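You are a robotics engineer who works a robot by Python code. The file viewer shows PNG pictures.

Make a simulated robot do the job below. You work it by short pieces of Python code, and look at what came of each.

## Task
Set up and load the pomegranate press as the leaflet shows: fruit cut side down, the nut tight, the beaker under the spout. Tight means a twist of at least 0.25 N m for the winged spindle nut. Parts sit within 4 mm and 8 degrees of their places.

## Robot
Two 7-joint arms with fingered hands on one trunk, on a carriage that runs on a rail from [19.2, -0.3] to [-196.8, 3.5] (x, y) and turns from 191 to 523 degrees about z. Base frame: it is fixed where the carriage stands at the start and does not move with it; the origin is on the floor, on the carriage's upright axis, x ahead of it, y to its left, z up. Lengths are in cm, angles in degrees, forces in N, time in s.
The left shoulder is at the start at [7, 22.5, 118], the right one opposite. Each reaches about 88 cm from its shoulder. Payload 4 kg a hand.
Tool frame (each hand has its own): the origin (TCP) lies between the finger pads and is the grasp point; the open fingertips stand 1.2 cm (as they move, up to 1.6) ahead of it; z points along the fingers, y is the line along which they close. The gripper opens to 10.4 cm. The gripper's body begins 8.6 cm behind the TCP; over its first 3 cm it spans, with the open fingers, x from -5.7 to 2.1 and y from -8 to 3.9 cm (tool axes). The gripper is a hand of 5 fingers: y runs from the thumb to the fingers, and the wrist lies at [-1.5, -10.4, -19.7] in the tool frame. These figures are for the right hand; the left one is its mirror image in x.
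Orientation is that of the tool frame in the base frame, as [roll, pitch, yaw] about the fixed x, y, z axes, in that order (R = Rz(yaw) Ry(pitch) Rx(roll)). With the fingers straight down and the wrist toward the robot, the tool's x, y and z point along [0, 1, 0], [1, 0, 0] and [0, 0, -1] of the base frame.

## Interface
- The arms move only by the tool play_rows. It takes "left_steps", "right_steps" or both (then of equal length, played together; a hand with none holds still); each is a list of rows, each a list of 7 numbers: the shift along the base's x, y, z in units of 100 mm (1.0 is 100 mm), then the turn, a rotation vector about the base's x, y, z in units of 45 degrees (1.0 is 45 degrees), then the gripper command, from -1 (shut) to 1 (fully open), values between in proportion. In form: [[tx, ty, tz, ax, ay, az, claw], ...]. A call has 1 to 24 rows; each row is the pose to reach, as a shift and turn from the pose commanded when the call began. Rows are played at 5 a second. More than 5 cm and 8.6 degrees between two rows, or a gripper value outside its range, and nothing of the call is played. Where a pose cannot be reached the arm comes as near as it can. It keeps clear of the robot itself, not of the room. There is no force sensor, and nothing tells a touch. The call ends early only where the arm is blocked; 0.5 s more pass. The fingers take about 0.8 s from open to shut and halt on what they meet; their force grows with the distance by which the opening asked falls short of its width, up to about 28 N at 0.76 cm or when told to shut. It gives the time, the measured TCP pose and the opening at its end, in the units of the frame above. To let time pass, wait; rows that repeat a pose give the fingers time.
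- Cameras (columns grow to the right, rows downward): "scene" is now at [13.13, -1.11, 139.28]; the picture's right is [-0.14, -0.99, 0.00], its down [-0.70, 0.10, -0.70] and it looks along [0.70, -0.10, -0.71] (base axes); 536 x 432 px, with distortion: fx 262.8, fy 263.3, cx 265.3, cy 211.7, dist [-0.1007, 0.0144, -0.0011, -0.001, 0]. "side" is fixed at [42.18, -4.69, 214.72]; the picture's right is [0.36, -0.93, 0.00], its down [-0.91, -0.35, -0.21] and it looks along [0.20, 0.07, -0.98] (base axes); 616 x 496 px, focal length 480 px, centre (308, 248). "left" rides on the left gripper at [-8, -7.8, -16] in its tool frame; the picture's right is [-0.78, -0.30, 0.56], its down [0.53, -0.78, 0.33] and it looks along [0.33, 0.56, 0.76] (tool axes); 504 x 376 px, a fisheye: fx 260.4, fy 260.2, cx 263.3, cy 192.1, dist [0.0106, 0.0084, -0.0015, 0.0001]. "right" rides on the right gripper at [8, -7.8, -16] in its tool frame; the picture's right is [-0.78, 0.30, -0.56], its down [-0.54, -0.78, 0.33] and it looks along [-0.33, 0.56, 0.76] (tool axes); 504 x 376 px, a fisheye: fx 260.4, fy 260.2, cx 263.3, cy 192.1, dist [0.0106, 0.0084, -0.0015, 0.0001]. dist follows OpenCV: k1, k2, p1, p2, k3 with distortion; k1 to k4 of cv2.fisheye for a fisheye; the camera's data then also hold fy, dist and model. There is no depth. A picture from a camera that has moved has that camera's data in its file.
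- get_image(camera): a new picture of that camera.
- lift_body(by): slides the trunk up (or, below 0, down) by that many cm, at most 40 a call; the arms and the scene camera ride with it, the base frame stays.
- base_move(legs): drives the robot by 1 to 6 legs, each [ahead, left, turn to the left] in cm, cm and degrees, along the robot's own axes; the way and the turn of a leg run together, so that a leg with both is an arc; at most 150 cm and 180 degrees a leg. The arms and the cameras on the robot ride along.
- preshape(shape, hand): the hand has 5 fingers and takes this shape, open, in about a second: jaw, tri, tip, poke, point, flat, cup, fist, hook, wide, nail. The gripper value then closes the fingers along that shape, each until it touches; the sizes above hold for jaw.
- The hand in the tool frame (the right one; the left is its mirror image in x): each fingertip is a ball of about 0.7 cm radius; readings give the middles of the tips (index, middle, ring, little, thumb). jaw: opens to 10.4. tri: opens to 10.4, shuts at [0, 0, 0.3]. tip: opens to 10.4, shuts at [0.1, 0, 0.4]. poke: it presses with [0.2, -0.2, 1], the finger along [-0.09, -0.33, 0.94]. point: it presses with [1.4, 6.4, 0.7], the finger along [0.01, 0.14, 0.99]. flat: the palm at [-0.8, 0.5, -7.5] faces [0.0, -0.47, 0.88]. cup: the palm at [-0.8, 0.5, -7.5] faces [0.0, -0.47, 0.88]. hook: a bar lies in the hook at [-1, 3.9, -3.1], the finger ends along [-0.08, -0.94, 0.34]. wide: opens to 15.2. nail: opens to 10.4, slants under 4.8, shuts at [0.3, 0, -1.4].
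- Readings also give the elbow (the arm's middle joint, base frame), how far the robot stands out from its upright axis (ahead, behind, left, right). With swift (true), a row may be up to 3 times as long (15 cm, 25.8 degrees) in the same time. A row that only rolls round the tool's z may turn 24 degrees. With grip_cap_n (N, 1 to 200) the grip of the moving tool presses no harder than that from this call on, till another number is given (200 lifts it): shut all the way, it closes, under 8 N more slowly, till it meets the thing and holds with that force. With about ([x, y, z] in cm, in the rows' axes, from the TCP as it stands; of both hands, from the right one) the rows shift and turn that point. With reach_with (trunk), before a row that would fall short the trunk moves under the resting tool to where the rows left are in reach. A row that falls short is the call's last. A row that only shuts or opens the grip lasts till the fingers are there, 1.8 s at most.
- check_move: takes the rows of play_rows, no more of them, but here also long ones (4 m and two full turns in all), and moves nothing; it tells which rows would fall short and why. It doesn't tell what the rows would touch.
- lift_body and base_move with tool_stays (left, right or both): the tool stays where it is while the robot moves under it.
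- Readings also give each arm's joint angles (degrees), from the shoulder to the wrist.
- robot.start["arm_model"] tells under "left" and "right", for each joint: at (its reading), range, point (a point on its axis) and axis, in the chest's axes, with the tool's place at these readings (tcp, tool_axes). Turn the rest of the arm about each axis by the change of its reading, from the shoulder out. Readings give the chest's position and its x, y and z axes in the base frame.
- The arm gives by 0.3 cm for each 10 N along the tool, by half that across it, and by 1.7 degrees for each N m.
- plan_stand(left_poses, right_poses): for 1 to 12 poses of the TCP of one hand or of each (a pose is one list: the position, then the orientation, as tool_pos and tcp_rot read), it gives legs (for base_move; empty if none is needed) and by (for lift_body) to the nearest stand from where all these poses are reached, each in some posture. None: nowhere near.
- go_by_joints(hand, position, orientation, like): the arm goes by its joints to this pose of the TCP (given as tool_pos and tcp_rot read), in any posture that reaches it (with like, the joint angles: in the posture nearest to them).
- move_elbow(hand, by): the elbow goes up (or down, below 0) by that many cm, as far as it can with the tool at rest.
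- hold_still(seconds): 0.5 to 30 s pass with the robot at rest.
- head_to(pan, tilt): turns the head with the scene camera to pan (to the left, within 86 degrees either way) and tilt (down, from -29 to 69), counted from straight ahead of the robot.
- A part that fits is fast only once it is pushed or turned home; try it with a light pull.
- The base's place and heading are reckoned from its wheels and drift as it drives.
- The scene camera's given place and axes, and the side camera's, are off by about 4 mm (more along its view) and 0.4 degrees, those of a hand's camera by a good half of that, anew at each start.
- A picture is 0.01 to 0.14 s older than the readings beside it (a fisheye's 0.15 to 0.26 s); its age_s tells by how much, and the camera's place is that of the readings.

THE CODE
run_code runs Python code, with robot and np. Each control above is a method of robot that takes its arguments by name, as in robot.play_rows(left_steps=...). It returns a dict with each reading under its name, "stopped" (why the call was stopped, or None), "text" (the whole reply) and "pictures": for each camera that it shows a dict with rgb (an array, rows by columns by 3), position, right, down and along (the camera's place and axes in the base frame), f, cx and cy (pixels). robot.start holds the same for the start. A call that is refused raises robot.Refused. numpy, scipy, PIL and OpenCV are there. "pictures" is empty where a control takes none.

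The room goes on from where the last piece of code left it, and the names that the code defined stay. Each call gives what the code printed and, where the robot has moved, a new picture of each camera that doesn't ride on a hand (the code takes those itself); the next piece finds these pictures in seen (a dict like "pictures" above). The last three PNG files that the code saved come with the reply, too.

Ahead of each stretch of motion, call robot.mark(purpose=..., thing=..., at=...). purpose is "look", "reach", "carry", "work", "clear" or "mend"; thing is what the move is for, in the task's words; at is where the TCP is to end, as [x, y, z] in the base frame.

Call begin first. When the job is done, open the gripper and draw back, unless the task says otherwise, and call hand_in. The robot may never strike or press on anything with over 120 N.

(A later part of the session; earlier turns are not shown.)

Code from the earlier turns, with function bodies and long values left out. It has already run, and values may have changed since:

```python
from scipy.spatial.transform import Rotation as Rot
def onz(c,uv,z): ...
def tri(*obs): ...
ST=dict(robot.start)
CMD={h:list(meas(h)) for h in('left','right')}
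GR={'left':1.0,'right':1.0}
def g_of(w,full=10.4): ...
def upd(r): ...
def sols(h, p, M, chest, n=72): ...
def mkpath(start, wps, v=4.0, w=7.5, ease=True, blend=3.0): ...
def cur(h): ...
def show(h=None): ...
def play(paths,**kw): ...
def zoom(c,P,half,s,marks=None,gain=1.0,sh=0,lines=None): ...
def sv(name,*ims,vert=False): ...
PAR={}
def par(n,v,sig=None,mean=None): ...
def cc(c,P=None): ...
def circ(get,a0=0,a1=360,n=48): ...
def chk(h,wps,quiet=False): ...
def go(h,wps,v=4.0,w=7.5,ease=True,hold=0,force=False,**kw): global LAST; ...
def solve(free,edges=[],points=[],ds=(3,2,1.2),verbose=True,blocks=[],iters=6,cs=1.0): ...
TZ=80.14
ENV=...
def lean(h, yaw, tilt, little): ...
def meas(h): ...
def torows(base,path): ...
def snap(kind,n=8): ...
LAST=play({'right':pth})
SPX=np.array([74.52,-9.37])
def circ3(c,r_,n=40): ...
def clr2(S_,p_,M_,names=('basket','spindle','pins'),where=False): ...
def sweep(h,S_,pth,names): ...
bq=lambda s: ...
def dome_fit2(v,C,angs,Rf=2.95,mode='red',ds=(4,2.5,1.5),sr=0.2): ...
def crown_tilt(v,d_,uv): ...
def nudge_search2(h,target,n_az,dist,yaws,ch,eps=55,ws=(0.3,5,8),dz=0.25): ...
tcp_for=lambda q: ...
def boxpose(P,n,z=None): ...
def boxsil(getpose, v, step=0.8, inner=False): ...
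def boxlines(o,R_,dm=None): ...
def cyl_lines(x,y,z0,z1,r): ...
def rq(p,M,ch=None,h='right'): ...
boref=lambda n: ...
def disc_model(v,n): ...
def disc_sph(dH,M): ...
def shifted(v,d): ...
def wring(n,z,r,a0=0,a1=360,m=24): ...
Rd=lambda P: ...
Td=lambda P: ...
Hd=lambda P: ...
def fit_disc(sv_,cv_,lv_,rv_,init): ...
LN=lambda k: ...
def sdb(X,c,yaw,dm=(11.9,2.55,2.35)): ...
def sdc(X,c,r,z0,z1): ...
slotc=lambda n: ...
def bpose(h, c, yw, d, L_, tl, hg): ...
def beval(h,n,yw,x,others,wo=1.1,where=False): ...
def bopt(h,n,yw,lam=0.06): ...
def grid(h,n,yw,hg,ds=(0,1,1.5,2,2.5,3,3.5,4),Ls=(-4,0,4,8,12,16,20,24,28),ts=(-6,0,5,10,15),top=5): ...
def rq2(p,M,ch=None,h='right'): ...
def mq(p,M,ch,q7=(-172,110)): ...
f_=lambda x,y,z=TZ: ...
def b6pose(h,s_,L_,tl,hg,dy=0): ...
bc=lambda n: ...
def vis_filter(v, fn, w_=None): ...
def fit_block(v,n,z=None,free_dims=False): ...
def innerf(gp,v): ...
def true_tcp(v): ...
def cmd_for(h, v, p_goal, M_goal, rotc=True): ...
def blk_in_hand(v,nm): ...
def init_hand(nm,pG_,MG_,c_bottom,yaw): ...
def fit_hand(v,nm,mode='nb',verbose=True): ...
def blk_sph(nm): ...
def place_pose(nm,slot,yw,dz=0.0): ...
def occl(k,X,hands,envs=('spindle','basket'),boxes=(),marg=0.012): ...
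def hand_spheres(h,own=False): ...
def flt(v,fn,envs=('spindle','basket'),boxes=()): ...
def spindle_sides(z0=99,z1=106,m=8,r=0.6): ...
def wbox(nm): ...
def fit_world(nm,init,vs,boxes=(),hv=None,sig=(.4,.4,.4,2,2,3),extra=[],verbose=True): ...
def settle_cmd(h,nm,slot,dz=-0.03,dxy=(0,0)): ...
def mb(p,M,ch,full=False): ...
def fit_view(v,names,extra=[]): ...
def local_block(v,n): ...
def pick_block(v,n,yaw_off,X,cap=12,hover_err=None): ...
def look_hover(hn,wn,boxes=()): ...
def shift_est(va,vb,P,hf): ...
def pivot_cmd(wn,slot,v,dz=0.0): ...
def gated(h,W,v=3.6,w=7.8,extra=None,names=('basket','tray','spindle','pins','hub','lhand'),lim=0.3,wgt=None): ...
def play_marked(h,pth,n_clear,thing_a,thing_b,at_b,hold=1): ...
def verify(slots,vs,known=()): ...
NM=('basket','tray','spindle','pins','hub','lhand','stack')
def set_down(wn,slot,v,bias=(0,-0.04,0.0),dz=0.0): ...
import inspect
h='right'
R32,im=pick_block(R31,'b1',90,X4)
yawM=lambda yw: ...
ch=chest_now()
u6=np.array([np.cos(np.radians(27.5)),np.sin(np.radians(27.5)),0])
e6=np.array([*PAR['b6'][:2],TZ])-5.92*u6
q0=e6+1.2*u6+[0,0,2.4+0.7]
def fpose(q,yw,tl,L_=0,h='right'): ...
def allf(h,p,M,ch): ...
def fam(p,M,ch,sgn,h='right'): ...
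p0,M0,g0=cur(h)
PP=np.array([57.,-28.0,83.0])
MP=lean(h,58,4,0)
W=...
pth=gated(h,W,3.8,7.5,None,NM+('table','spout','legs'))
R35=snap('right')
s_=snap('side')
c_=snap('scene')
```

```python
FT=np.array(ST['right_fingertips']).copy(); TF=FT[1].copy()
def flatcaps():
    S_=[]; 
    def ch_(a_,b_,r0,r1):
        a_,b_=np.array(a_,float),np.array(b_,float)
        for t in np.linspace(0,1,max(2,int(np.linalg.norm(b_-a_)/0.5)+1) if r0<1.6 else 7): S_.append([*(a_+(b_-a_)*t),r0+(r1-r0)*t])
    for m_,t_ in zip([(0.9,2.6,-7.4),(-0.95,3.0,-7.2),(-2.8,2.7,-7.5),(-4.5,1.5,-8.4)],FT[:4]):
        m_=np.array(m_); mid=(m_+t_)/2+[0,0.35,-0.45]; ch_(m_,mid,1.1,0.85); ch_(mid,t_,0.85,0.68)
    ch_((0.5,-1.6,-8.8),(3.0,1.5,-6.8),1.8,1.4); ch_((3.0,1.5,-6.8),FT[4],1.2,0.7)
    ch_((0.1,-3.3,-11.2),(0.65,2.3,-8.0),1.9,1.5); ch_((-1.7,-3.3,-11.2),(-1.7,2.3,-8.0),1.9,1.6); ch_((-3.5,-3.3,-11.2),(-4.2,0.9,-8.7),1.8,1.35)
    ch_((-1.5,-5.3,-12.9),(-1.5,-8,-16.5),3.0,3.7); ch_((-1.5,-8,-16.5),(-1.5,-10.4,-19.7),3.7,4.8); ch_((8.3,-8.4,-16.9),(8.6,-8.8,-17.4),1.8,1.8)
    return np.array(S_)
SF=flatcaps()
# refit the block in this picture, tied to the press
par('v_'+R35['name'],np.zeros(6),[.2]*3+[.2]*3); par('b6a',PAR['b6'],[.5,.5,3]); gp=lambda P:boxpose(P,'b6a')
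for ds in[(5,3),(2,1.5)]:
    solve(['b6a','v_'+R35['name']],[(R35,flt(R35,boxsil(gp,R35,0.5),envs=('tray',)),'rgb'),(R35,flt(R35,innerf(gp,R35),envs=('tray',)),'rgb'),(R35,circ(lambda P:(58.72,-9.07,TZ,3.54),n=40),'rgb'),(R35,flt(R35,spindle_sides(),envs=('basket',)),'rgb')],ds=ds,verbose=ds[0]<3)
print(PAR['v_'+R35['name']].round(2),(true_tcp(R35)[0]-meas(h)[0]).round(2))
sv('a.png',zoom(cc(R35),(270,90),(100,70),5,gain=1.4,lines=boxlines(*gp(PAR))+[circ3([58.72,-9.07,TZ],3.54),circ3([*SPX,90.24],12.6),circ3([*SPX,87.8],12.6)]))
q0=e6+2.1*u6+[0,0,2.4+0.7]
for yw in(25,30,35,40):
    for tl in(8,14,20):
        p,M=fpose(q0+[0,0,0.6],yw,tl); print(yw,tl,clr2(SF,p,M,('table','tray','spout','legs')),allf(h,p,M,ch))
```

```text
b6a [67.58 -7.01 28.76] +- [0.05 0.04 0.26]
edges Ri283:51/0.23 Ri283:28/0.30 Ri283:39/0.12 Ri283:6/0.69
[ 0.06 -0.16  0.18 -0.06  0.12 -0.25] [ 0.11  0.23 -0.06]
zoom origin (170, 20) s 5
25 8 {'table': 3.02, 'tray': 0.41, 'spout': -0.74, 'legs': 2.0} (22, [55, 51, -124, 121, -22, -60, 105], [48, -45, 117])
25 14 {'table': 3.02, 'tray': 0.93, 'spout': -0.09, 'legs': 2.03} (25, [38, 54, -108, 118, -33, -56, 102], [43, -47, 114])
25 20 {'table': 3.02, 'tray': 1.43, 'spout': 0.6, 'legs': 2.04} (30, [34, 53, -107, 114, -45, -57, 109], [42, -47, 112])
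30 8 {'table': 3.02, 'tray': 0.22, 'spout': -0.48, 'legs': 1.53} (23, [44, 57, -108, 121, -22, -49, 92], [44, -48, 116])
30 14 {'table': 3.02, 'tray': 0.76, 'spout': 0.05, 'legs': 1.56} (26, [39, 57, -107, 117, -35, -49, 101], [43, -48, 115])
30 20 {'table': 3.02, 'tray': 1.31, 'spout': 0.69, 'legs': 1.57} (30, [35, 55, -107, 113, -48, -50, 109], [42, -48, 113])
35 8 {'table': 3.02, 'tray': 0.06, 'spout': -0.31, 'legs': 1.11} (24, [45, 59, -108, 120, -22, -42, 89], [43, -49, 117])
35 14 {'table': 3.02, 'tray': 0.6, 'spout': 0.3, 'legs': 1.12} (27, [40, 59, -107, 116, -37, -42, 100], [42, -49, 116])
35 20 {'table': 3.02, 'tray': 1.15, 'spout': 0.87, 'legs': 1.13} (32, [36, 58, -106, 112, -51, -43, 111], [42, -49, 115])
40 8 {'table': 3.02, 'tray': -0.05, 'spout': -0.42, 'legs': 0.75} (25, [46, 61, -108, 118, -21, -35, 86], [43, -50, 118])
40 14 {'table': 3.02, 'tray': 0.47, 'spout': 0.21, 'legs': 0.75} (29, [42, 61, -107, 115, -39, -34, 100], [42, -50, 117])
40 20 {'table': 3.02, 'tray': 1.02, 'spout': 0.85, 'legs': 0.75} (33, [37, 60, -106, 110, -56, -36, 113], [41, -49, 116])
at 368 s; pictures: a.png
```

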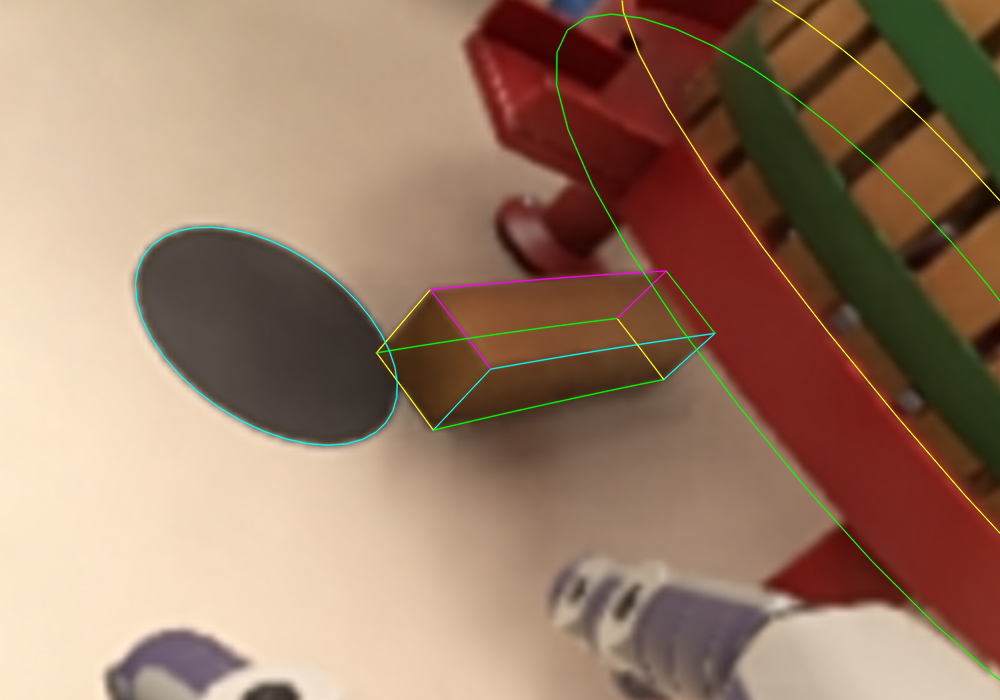

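```python
a6=PAR['b6a'][2]; u6=np.array([np.cos(np.radians(a6)),np.sin(np.radians(a6)),0]); e6=np.array([*PAR['b6a'][:2],TZ])-5.92*u6
OFF6=np.array([-0.1,-0.2,0]); q0=e6+2.0*u6+[0,0,2.4+0.7]+OFF6
YD,TD=31,25
W=[(*fpose([60.8,-14.2,84.9],42,17),1.0,2.4),(*fpose(q0-2.0*u6+[0,0,0.9],YD,TD),1.0,1.6),(*fpose(q0+[0,0,0.6],YD,TD),1.0,1.2),(*fpose(q0+[0,0,-0.1],YD,TD),1.0,0.4)]
pth=mkpath(cur(h),W,2.4,5.5); ENV['b6']=lambda X:sdb(X,np.array([*PAR['b6a'][:2],TZ+1.2]),PAR['b6a'][2])
print(len(pth),sweep(h,SF,pth,('table','tray','spout','legs')),sweep(h,SF,pth[:-3],('b6',)),allf(h,*W[-1][:2],ch))
assert min(sweep(h,SF,pth,('table','tray','spout','legs')).values())>0.6 and chk(h,pth)
robot.mark(purpose='reach',thing='wooden block under the press',at=W[-1][0].round(1).tolist())
play({h:pth+[pth[-1]]})
print((np.array(ST['right_fingertips'])-FT).round(2)); pm,Mm=meas(h); print((pm+Mm@np.array(ST['right_fingertips'])[1]).round(2), q0.round(2))
R36=snap('right')
sv('a.png',zoom(cc(R36),q0,(110,80),5,gain=1.5,lines=boxlines(*gp(PAR)),marks=[pm+Mm@t_ for t_ in FT]))
```

```text
13 {'table': 2.03, 'tray': 1.95, 'spout': 1.27, 'legs': 1.64} {'b6': 0.76} (36, [31, 54, -105, 107, -59, -50, 118], [41, -47, 112])
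every row is in reach
right pos [ 56.22 -12.78  77.63] rpy [155.1, 0.0, 121.1] w 0.0 | err [ 0.02 -0.08  0.06] 0.2 deg q [41.1, 51.2, -118.6, 107.0, -57.6, -55.5, 122.4] elb [44.2, -45.82, 113.4]
[[-0.03  0.25 -0.22]
 [-0.09  0.47 -0.47]
 [-0.01  0.31 -0.53]
 [-0.06  0.86 -0.81]
 [-0.8   0.44 -0.27]]
[64.3  -9.11 83.81] [64.04 -9.1  83.24]
zoom origin (196, 64) s 5
at 371 s; pictures: scene, side, a.png
```

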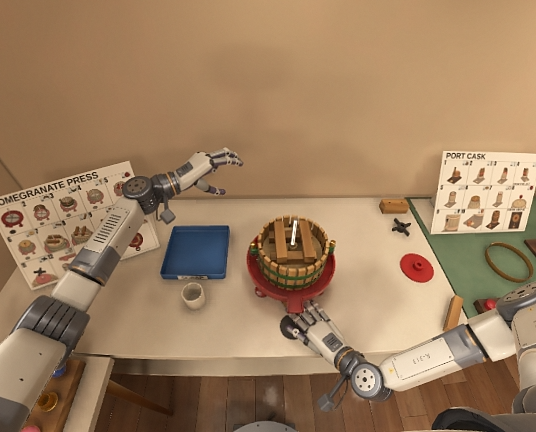

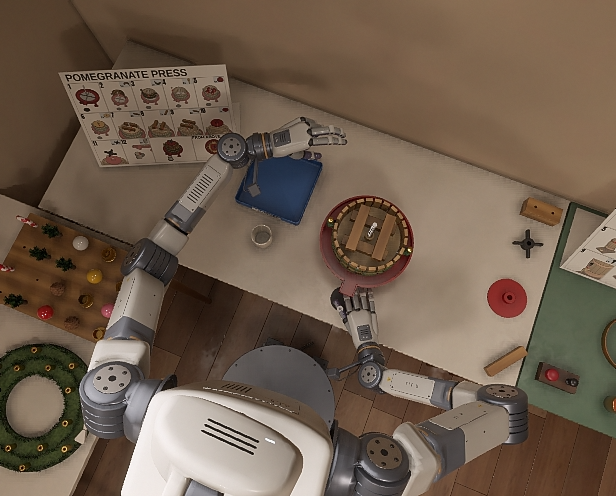

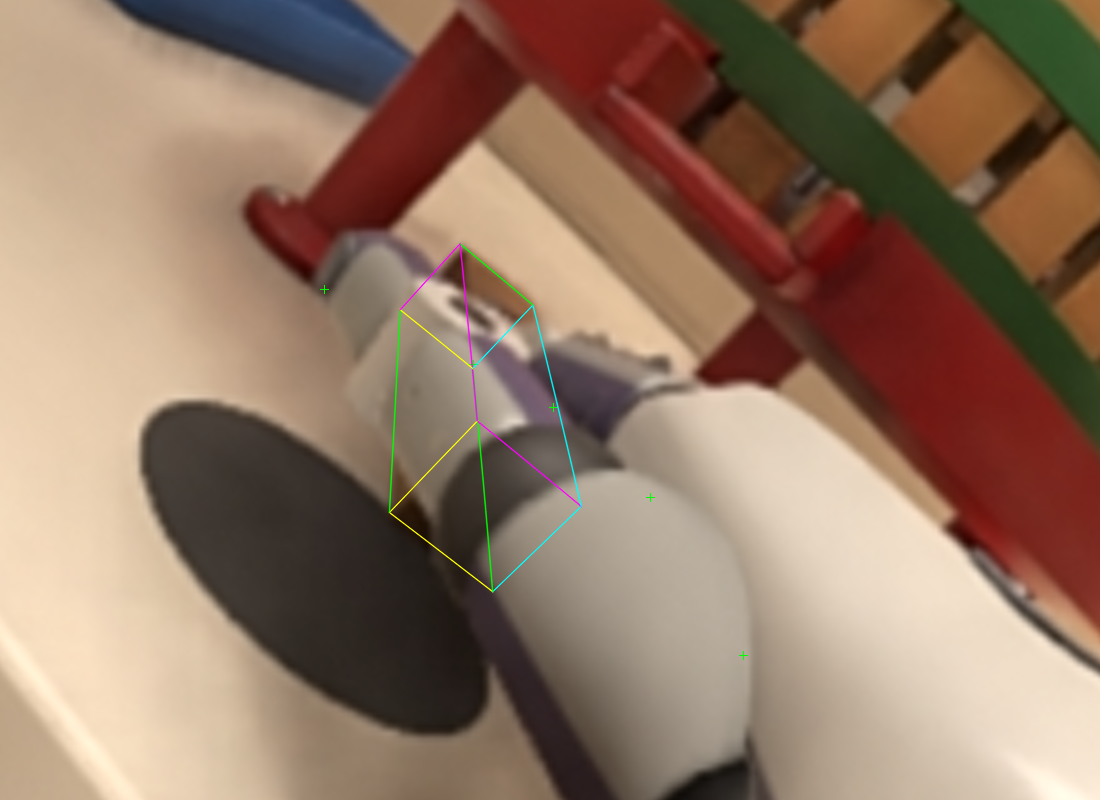

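```python
FT=np.array(ST['right_fingertips']).copy(); TF=FT[1].copy(); SF=flatcaps()
p0,M0,_=cur(h); qn=p0+M0@TF; print(qn.round(2))
q1=np.array([q0[0]+0.1,q0[1]+0.0,83.24-0.32]); p1=q1-M0@TF
robot.mark(purpose='work',thing='wooden block under the press',at=p1.round(1).tolist())
go(h,[(p1,M0,1.0,0.5)],hold=0)
print((np.array(ST['right_fingertips'])-FT).round(2)); pm,Mm=meas(h); print((pm+Mm@np.array(ST['right_fingertips'])[1]).round(2), q1.round(2))
```

```text
[64.28 -9.06 83.76]
right pos [ 56.14 -12.76  76.83] rpy [155.1, 0.0, 121.1] w 0.0 | err [ 0.08 -0.02  0.1 ] 0.2 deg q [40.3, 50.5, -118.4, 105.5, -58.4, -55.6, 123.3] elb [44.24, -45.39, 112.83]
[[ 0.    0.    0.  ]
 [ 0.04  0.15 -0.12]
 [ 0.    0.    0.  ]
 [ 0.    0.    0.  ]
 [ 0.    0.    0.  ]]
[64.28 -9.01 83.18] [64.14 -9.1  82.92]
at 372 s; pictures: scene, side
```

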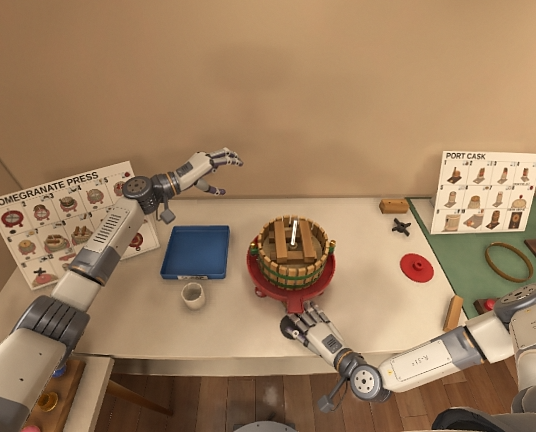

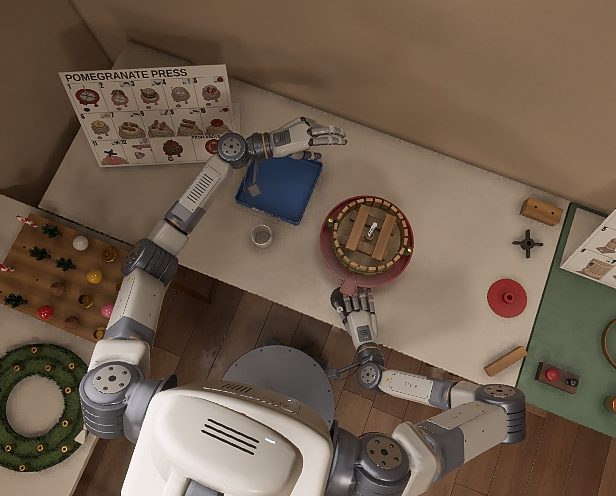

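```python
p0,M0,_=cur(h); p1=p0-4.6*u6+[0,0,-0.15]
robot.mark(purpose='work',thing='wooden block under the press',at=p1.round(1).tolist())
go(h,[(p0-0.3*u6+[0,0,-0.15],M0,1.0,0.5),(p1,M0,1.0,1.1)],hold=1)
print((np.array(ST['right_fingertips'])-FT).round(2)); pm,Mm=meas(h); print((pm+Mm@np.array(ST['right_fingertips'])[1]).round(2))
R37=snap('right'); c_=snap('scene')
par('b6b',[*(PAR['b6a'][:2]-4.6*u6[:2]),a6],[1,1,5]); gp=lambda P:boxpose(P,'b6b')
sv('a.png',zoom(cc(R37),(290,130),(110,90),4,gain=1.5,lines=boxlines(*gp(PAR))),zoom(cc(c_),[60,-11,82],36,10,gain=1.0,lines=boxlines(*gp(PAR))))
```

```text
right pos [ 51.98 -15.09  76.67] rpy [155.1, 0.0, 121.1] w 0.0 | err [-0.04 -0.14  0.09] 0.2 deg q [37.0, 53.6, -121.1, 107.5, -64.1, -59.3, 125.3] elb [42.25, -46.95, 113.25]
[[ 0.    0.    0.  ]
 [-0.06  0.01 -0.03]
 [ 0.    0.    0.  ]
 [ 0.    0.    0.  ]
 [ 0.    0.    0.  ]]
[ 60.09 -11.48  82.88]
zoom origin (180, 40) s 4
zoom origin (263, 283) s 10
at 374 s; pictures: scene, side, a.png
```

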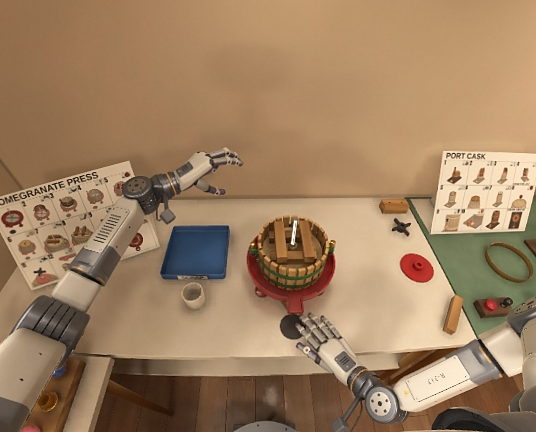

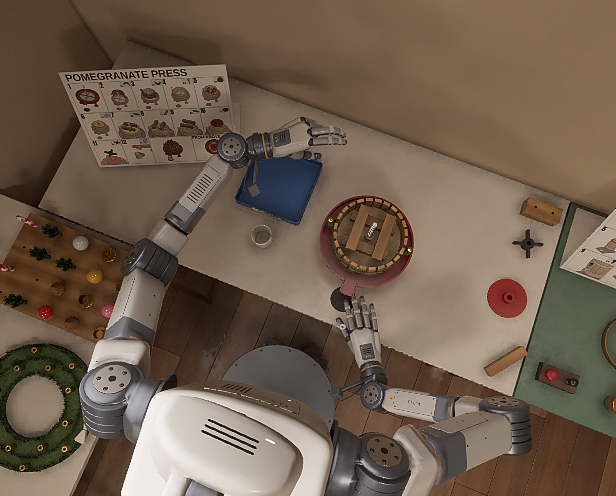

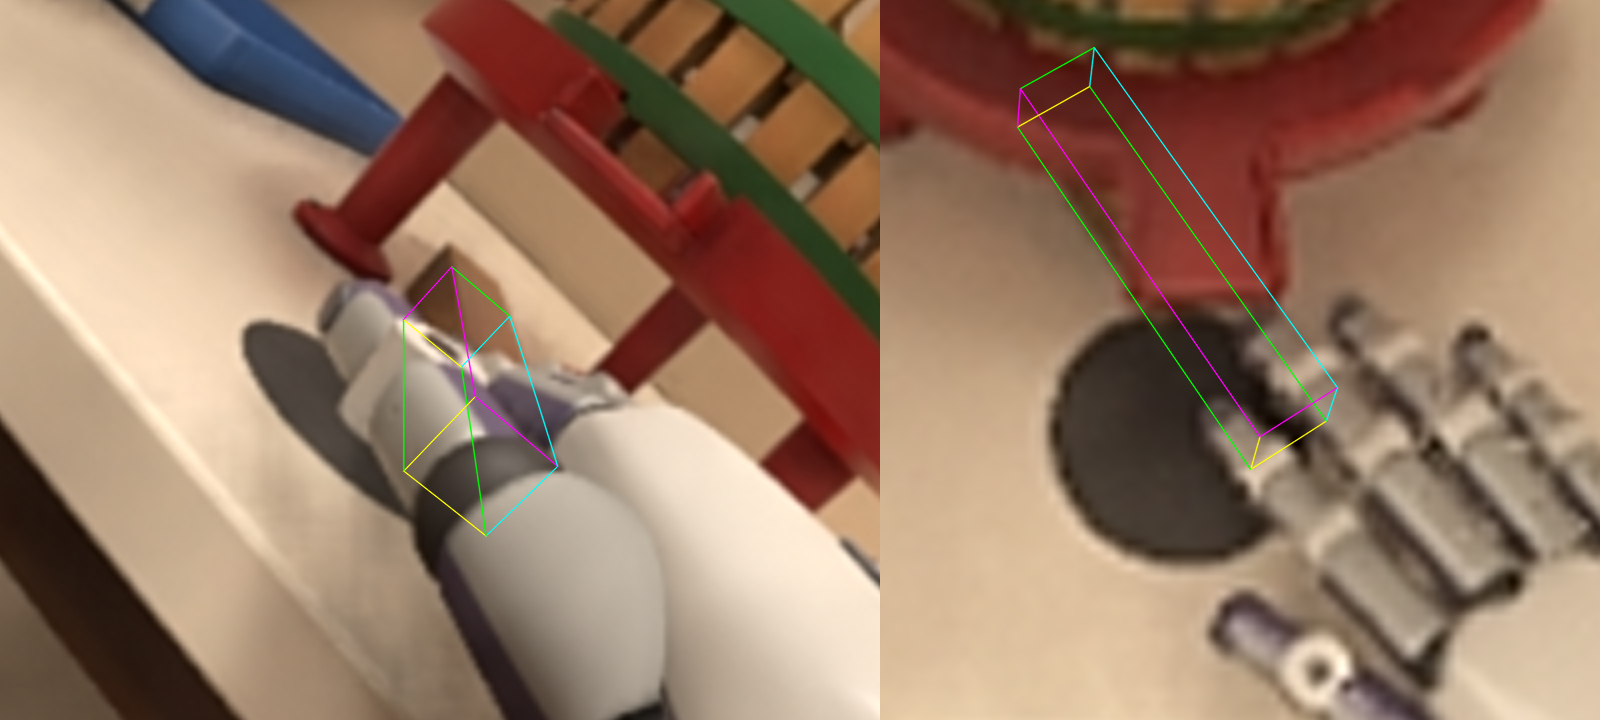

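```python
par('b6b',PAR['b6a'],[1,1,5]); gp=lambda P:boxpose(P,'b6b')
s_=snap('side')
sv('a.png',zoom(cc(R37),(290,125),(50,45),9,gain=1.5,lines=boxlines(*gp(PAR))),zoom(cc(c_),[62,-9,82],22,16,gain=1.2,lines=boxlines(*gp(PAR))))
sv('b.png',zoom(cc(R36),(295,125),(50,45),9,gain=1.5,lines=boxlines(*gp(PAR))),zoom(cc(c_),[62,-9,82],22,16,gain=1.2))
print(ST['text'][:1500] if 'text' in ST else LAST['text'][:1500])
```

```text
zoom origin (240, 80) s 9
zoom origin (269, 290) s 16
zoom origin (245, 80) s 9
zoom origin (269, 290) s 16
time: 0.0
left_tool_pos: [53.43, 13.96, 120.91]
left_tcp_rot: [180.0, -0.1, 90.0]
left_gripper_width: 10.35
left_shape: jaw
left_fingertips: [[-0.61, 5.76, 0.3], [1.08, 5.92, 0.45], [2.78, 5.97, -0.01], [4.31, 5.73, -1.86], [-0.04, -5.77, 0.18]]
left_joint angles: [91.2, 31.5, -48.8, 105.4, 63.8, -115.2, 56.8]
left_elbow: [36.81, 39.22, 119.89]
right_tool_pos: [44.48, -27.13, 120.84]
right_tcp_rot: [180.0, -0.1, 90.0]
right_gripper_width: 10.36
right_shape: jaw
right_fingertips: [[0.63, 5.84, 0.27], [-1.15, 5.94, 0.41], [-2.74, 5.91, -0.02], [-4.35, 5.73, -1.85], [-0.07, -5.93, 0.18]]
right_joint angles: [86.5, 57.3, -36.9, 121.5, -99.7, 115.0, -127.8]
right_elbow: [26.38, -50.42, 118.42]
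trunk travel left (down, up): [-67.5, 26.5]
robot x, y, heading: [-0.25, -0.23, 0.1]
stands out: [61.1, 219.0, 46.8, 58.5]
chest position: [0.02, 0.05, 117.99]
chest axes: [[1.0, 0.0, 0.0], [0.0, 1.0, 0.0], [0.0, 0.0, 1.0]]
head pan, tilt: [-7.8, 45.3]
at 374 s; pictures: a.png, b.png
```

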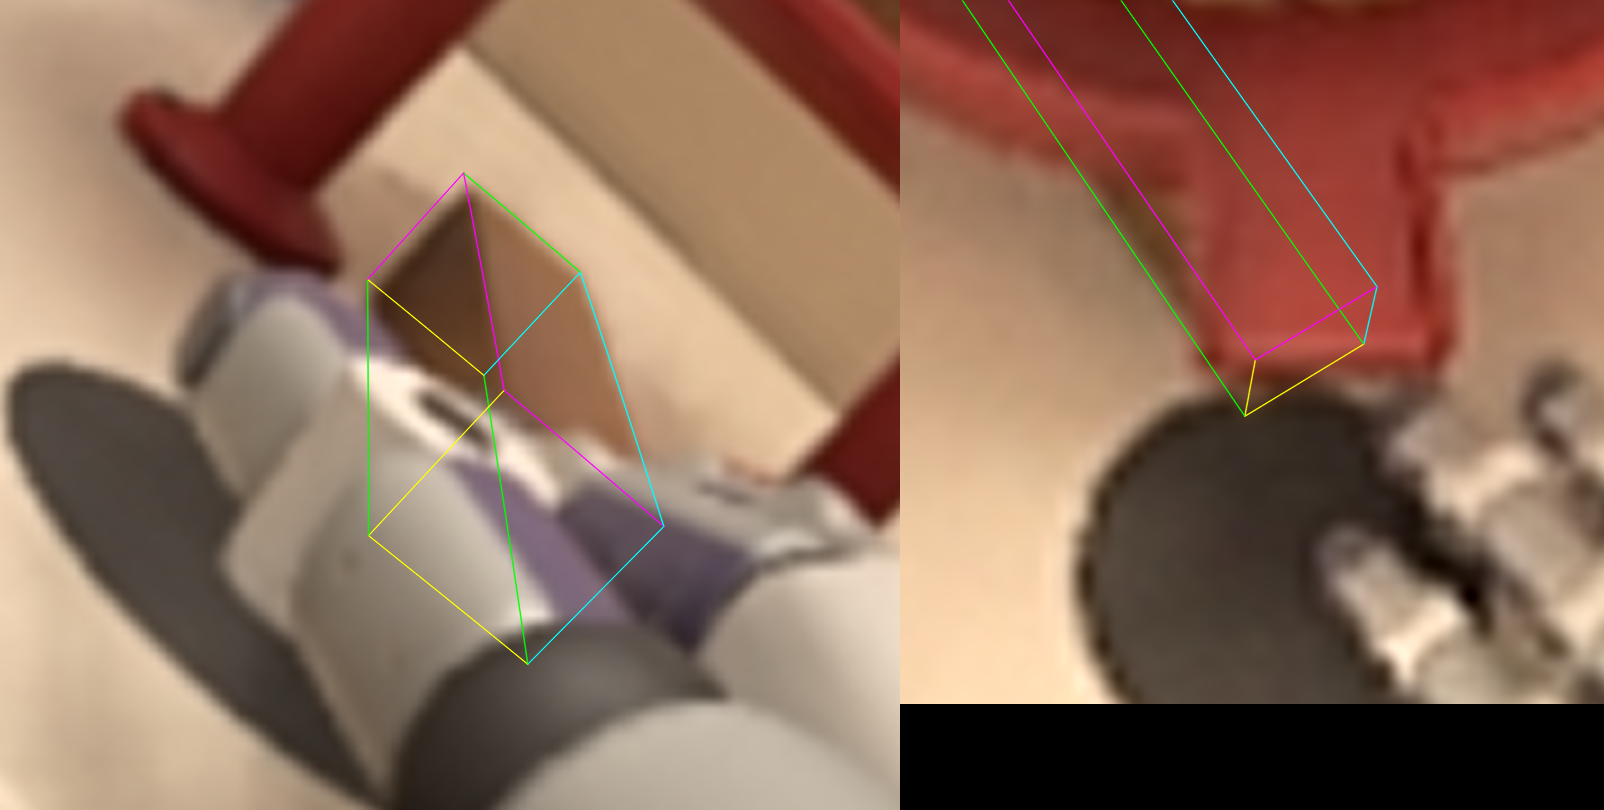

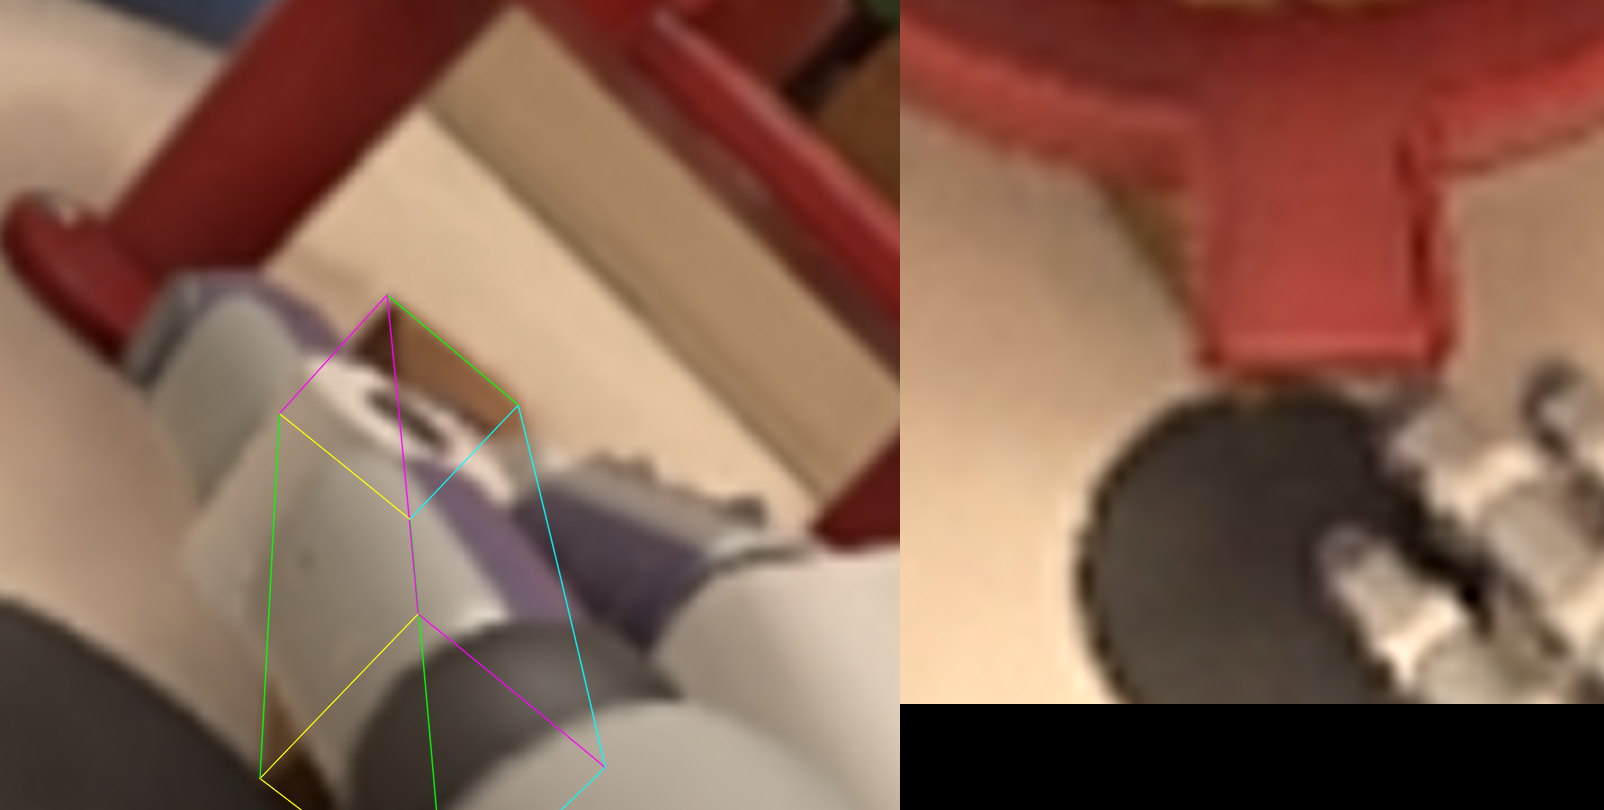

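```python
p0,M0,_=cur(h); qn=p0+M0@TF
q0=e6+2.5*u6+[0,0,2.4+0.68]+np.array([-0.1,-0.1,0])
W=[(*fpose(qn+0.8*u6+[0,0,1.1],31,24),1.0,1.5),(*fpose(q0+[0,0,0.6],31,22),1.0,1.8),(*fpose(q0+[0,0,-1.0],31,18),1.0,0.8)]
pth=mkpath(cur(h),W,2.4,5.5)
print(len(pth),sweep(h,SF,pth,('table','tray','spout','legs')),[sweep(h,SF,[x],('b6',))['b6'] for x in pth])
assert min(sweep(h,SF,pth,('table','tray','spout','legs')).values())>0.5 and chk(h,pth,True)
robot.mark(purpose='mend',thing='wooden block under the press',at=W[-1][0].round(1).tolist())
play({h:pth})
print((np.array(ST['right_fingertips'])-FT).round(2)); pm,Mm=meas(h); print((pm+Mm@np.array(ST['right_fingertips'])[1]).round(2), q0.round(2), Rot.from_matrix(Mm@cur(h)[1].T).as_rotvec(degrees=True).round(2))
```

```text
6 {'table': 1.18, 'tray': 1.93, 'spout': 1.41, 'legs': 1.47} [1.74, 1.07, 0.65, 0.51, -0.41, -0.98]
right pos [ 55.99 -12.54  77.42] rpy [161.2, 0.0, 121.1] w 0.0 | err [0.18 0.22 0.27] 0.8 deg q [43.9, 51.1, -119.0, 109.5, -47.5, -52.7, 115.9] elb [45.42, -45.66, 114.33]
[[ 0.    0.    0.  ]
 [-0.13  0.26 -0.38]
 [ 0.    0.    0.  ]
 [ 0.    0.    0.  ]
 [ 0.    0.    0.  ]]
[64.77 -8.6  83.07] [64.48 -8.76 83.22] [ 0.41 -0.69  0.15]
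at 375 s; pictures: scene, side
```

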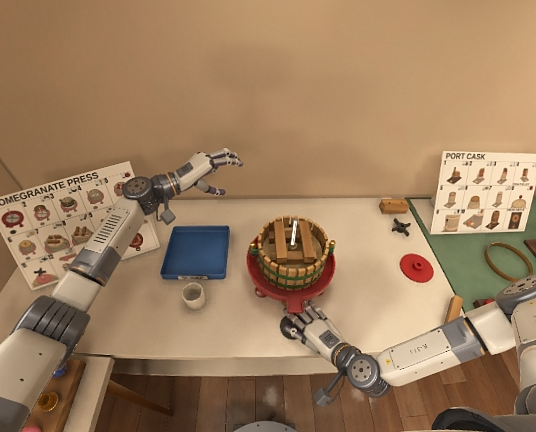

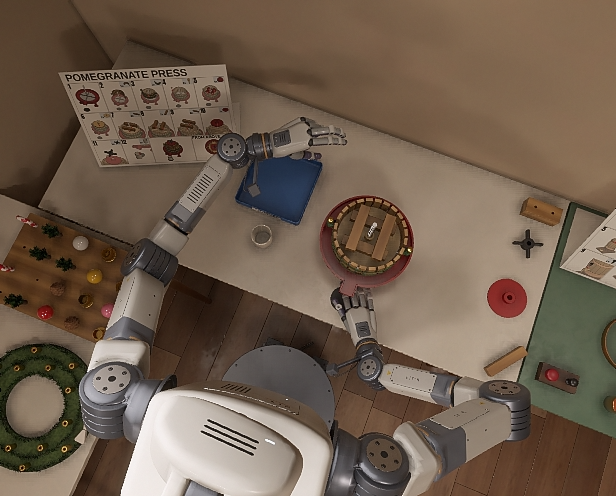

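```python
R38=snap('right')
p0,M0,_=cur(h); p1=p0-2.0*u6
robot.mark(purpose='work',thing='wooden block under the press',at=p1.round(1).tolist())
go(h,[(p1,M0,1.0,0.7)],hold=1)
print((np.array(ST['right_fingertips'])-FT).round(2)); pm,Mm=meas(h); print((pm+Mm@np.array(ST['right_fingertips'])[1]).round(2), Rot.from_matrix(Mm@cur(h)[1].T).as_rotvec(degrees=True).round(2))
R39=snap('right'); c_=snap('scene')
L0=boxlines(*boxpose(PAR,'b6a'))
sv('a.png',zoom(cc(R38),(290,125),(50,45),8,gain=1.5,lines=L0),zoom(cc(R39),(290,125),(50,45),8,gain=1.5,lines=L0))
sv('b.png',zoom(cc(c_),[62,-9,82],22,16,gain=1.2,lines=L0))
```

```text
right pos [ 54.29 -13.53  77.55] rpy [160.8, 0.2, 121.2] w 0.0 | err [0.24 0.19 0.4 ] 1.2 deg q [42.0, 52.9, -119.2, 110.8, -50.6, -53.8, 116.5] elb [44.22, -46.76, 114.51]
[[ 0.    0.    0.  ]
 [-0.04  0.09 -0.24]
 [ 0.    0.    0.  ]
 [ 0.    0.    0.  ]
 [ 0.    0.    0.  ]]
[62.87 -9.57 83.08] [ 0.45 -1.13  0.25]
zoom origin (240, 80) s 8
zoom origin (240, 80) s 8
zoom origin (269, 290) s 16
at 377 s; pictures: scene, side, a.png, b.png
```

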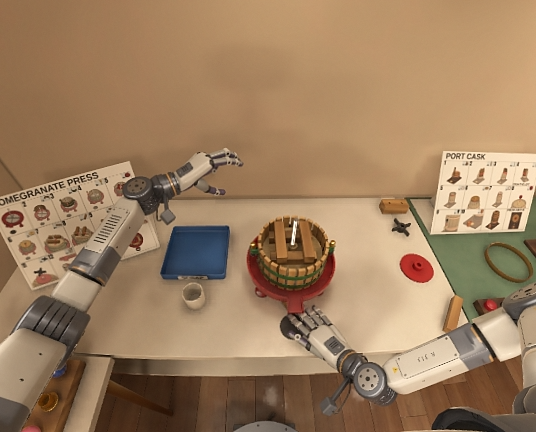

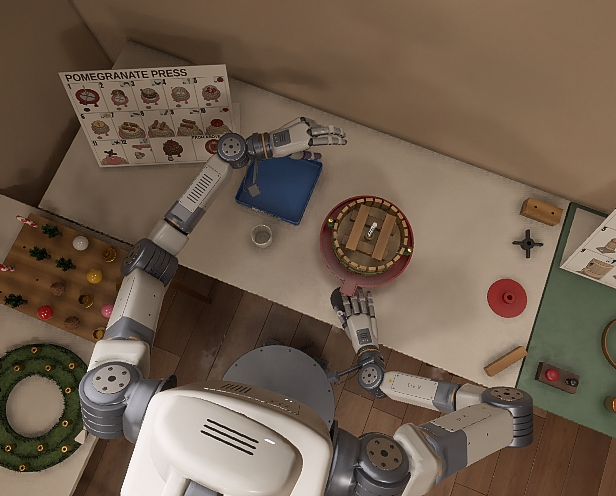

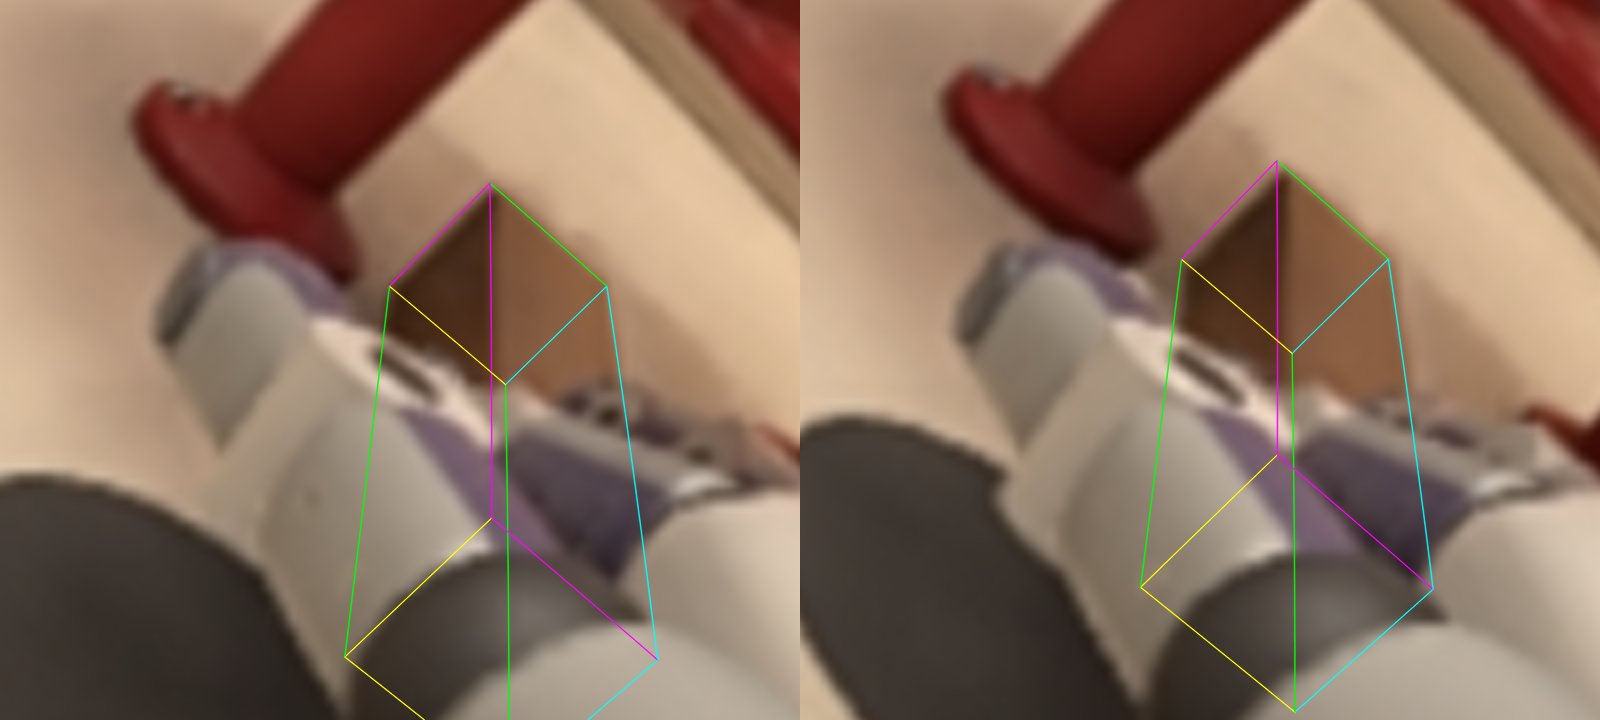

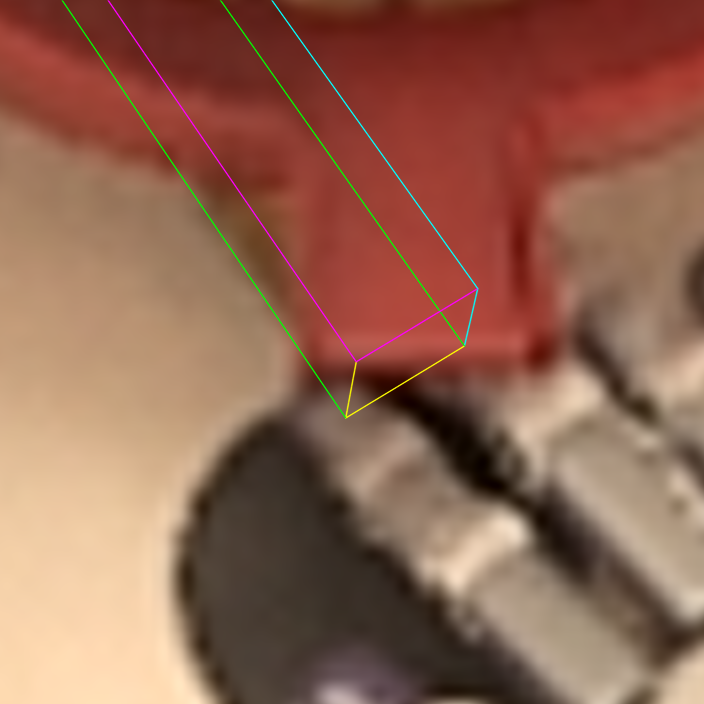

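```python
def bl(c,hf):
    c=np.array(c,float); hf=np.array(hf,float); V_=lambda i,j,k_:c+hf*[i,j,k_]
    return [np.array([V_(-1,-1,k_),V_(1,-1,k_),V_(1,1,k_),V_(-1,1,k_),V_(-1,-1,k_)]) for k_ in(-1,1)]
LN=bl([61.2,-9.25,88.45],[1.95,2.1,0.7])+[circ3([*SPX,87.8],12.6),circ3([*SPX,90.24],12.6),circ3([66,-16.8,TZ+.3],1.9),circ3([66,-2,TZ+.3],1.9)]
sv('a.png',zoom(cc(R37),(345,90),(95,80),6,gain=1.8,lines=LN))
sv('b.png',zoom(cc(R32),[61,-9,88],(70,50),7,gain=1.6,lines=LN))
sv('c.png',zoom(cc(R35),(310,90),(70,85),6,gain=1.6,lines=LN))
print(cc(R37)['position'],cc(R32)['position'],cc(R35)['position'])
```

```text
zoom origin (250, 10) s 6
zoom origin (24, -9) s 7
zoom origin (240, 5) s 6
[ 35.8  -15.53  87.76] [ 58.86 -30.5   98.81] [ 45.48 -31.47  98.41]
at 377 s; pictures: a.png, b.png, c.png
```

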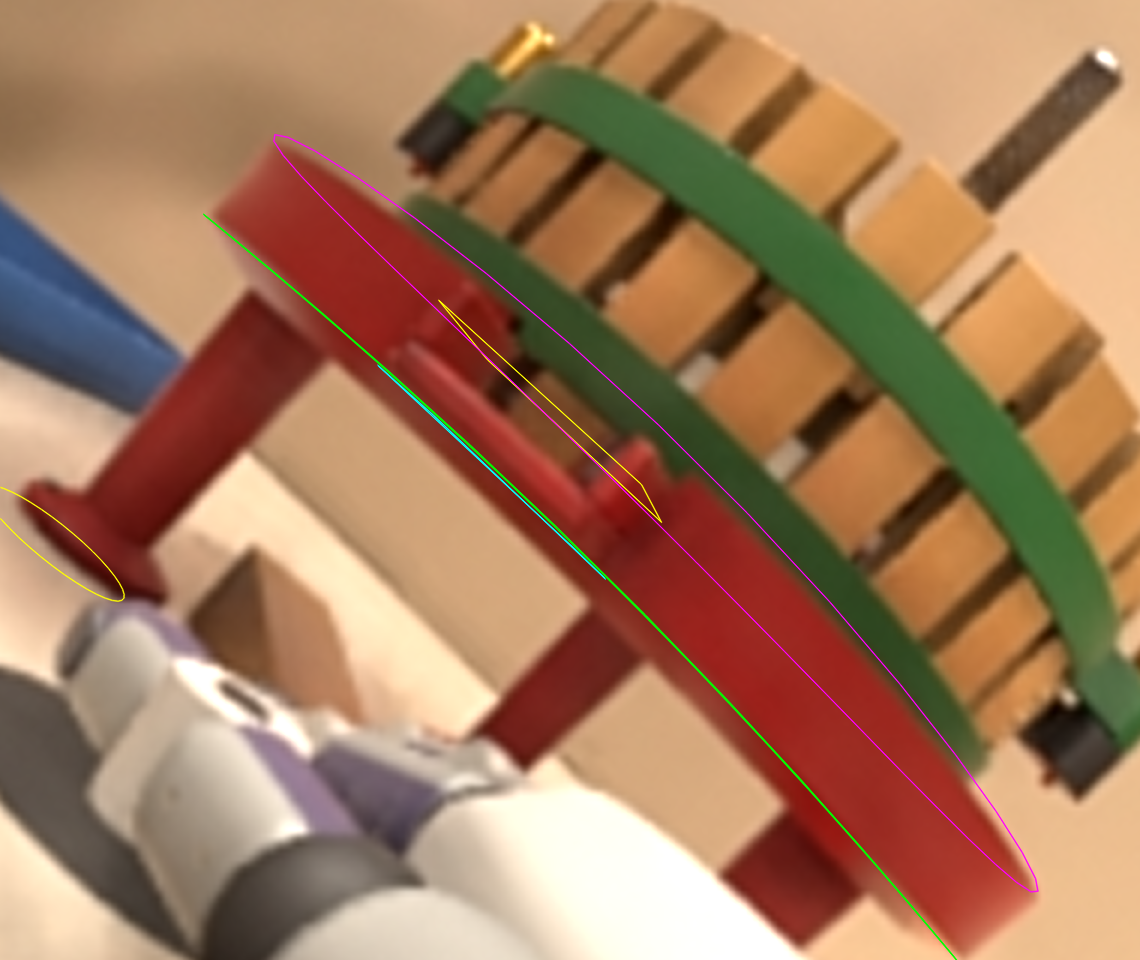

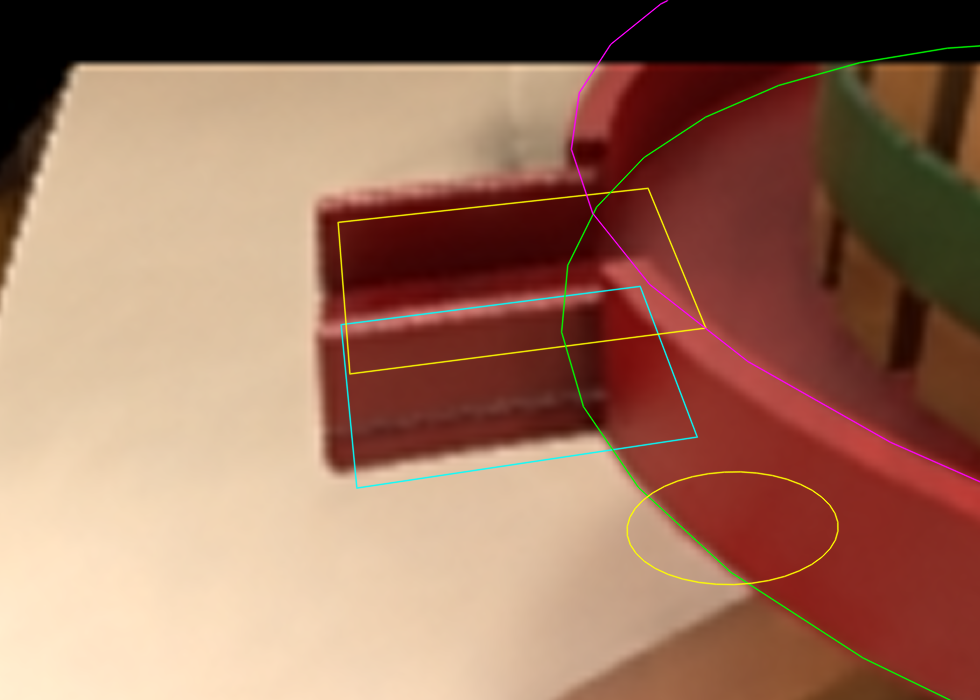

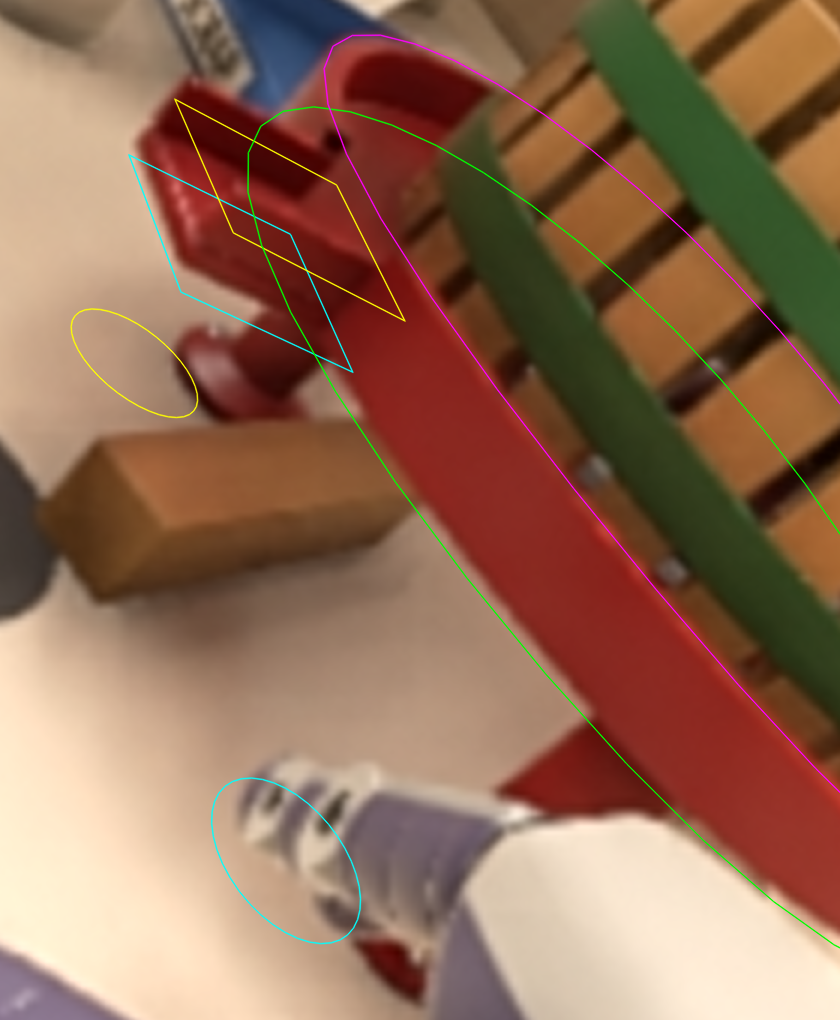

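```python
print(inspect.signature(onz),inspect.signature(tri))
LGL=onz(cc(R35),np.array([[280,68.3]]),TZ+0.3); LGL2=onz(cc(R37),np.array([[265.5,100]]),TZ+0.3); LGR=onz(cc(R32),np.array([[204.2,154.2]]),TZ+0.3); print(LGL,LGL2,LGR)
LEGS=[(69.35,-0.45),(69.35,-18.3)]
LN=bl([61.0,-9.37,88.8],[1.9,2.05,0.8])+[circ3([*SPX,87.85],12.6),circ3([*SPX,87.3],11.4)]+[circ3([*c,TZ+.3],1.9) for c in LEGS]
sv('a.png',zoom(cc(R37),(345,90),(95,80),5,gain=1.8,lines=LN),zoom(cc(R35),(310,100),(70,80),5,gain=1.6,lines=LN))
sv('b.png',zoom(cc(R32),(150,90),(120,90),4,gain=1.6,lines=LN))
```

```text
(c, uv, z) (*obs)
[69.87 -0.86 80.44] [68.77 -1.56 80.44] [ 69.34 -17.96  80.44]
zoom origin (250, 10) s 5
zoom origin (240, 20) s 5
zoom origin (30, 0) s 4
at 377 s; pictures: a.png, b.png
```

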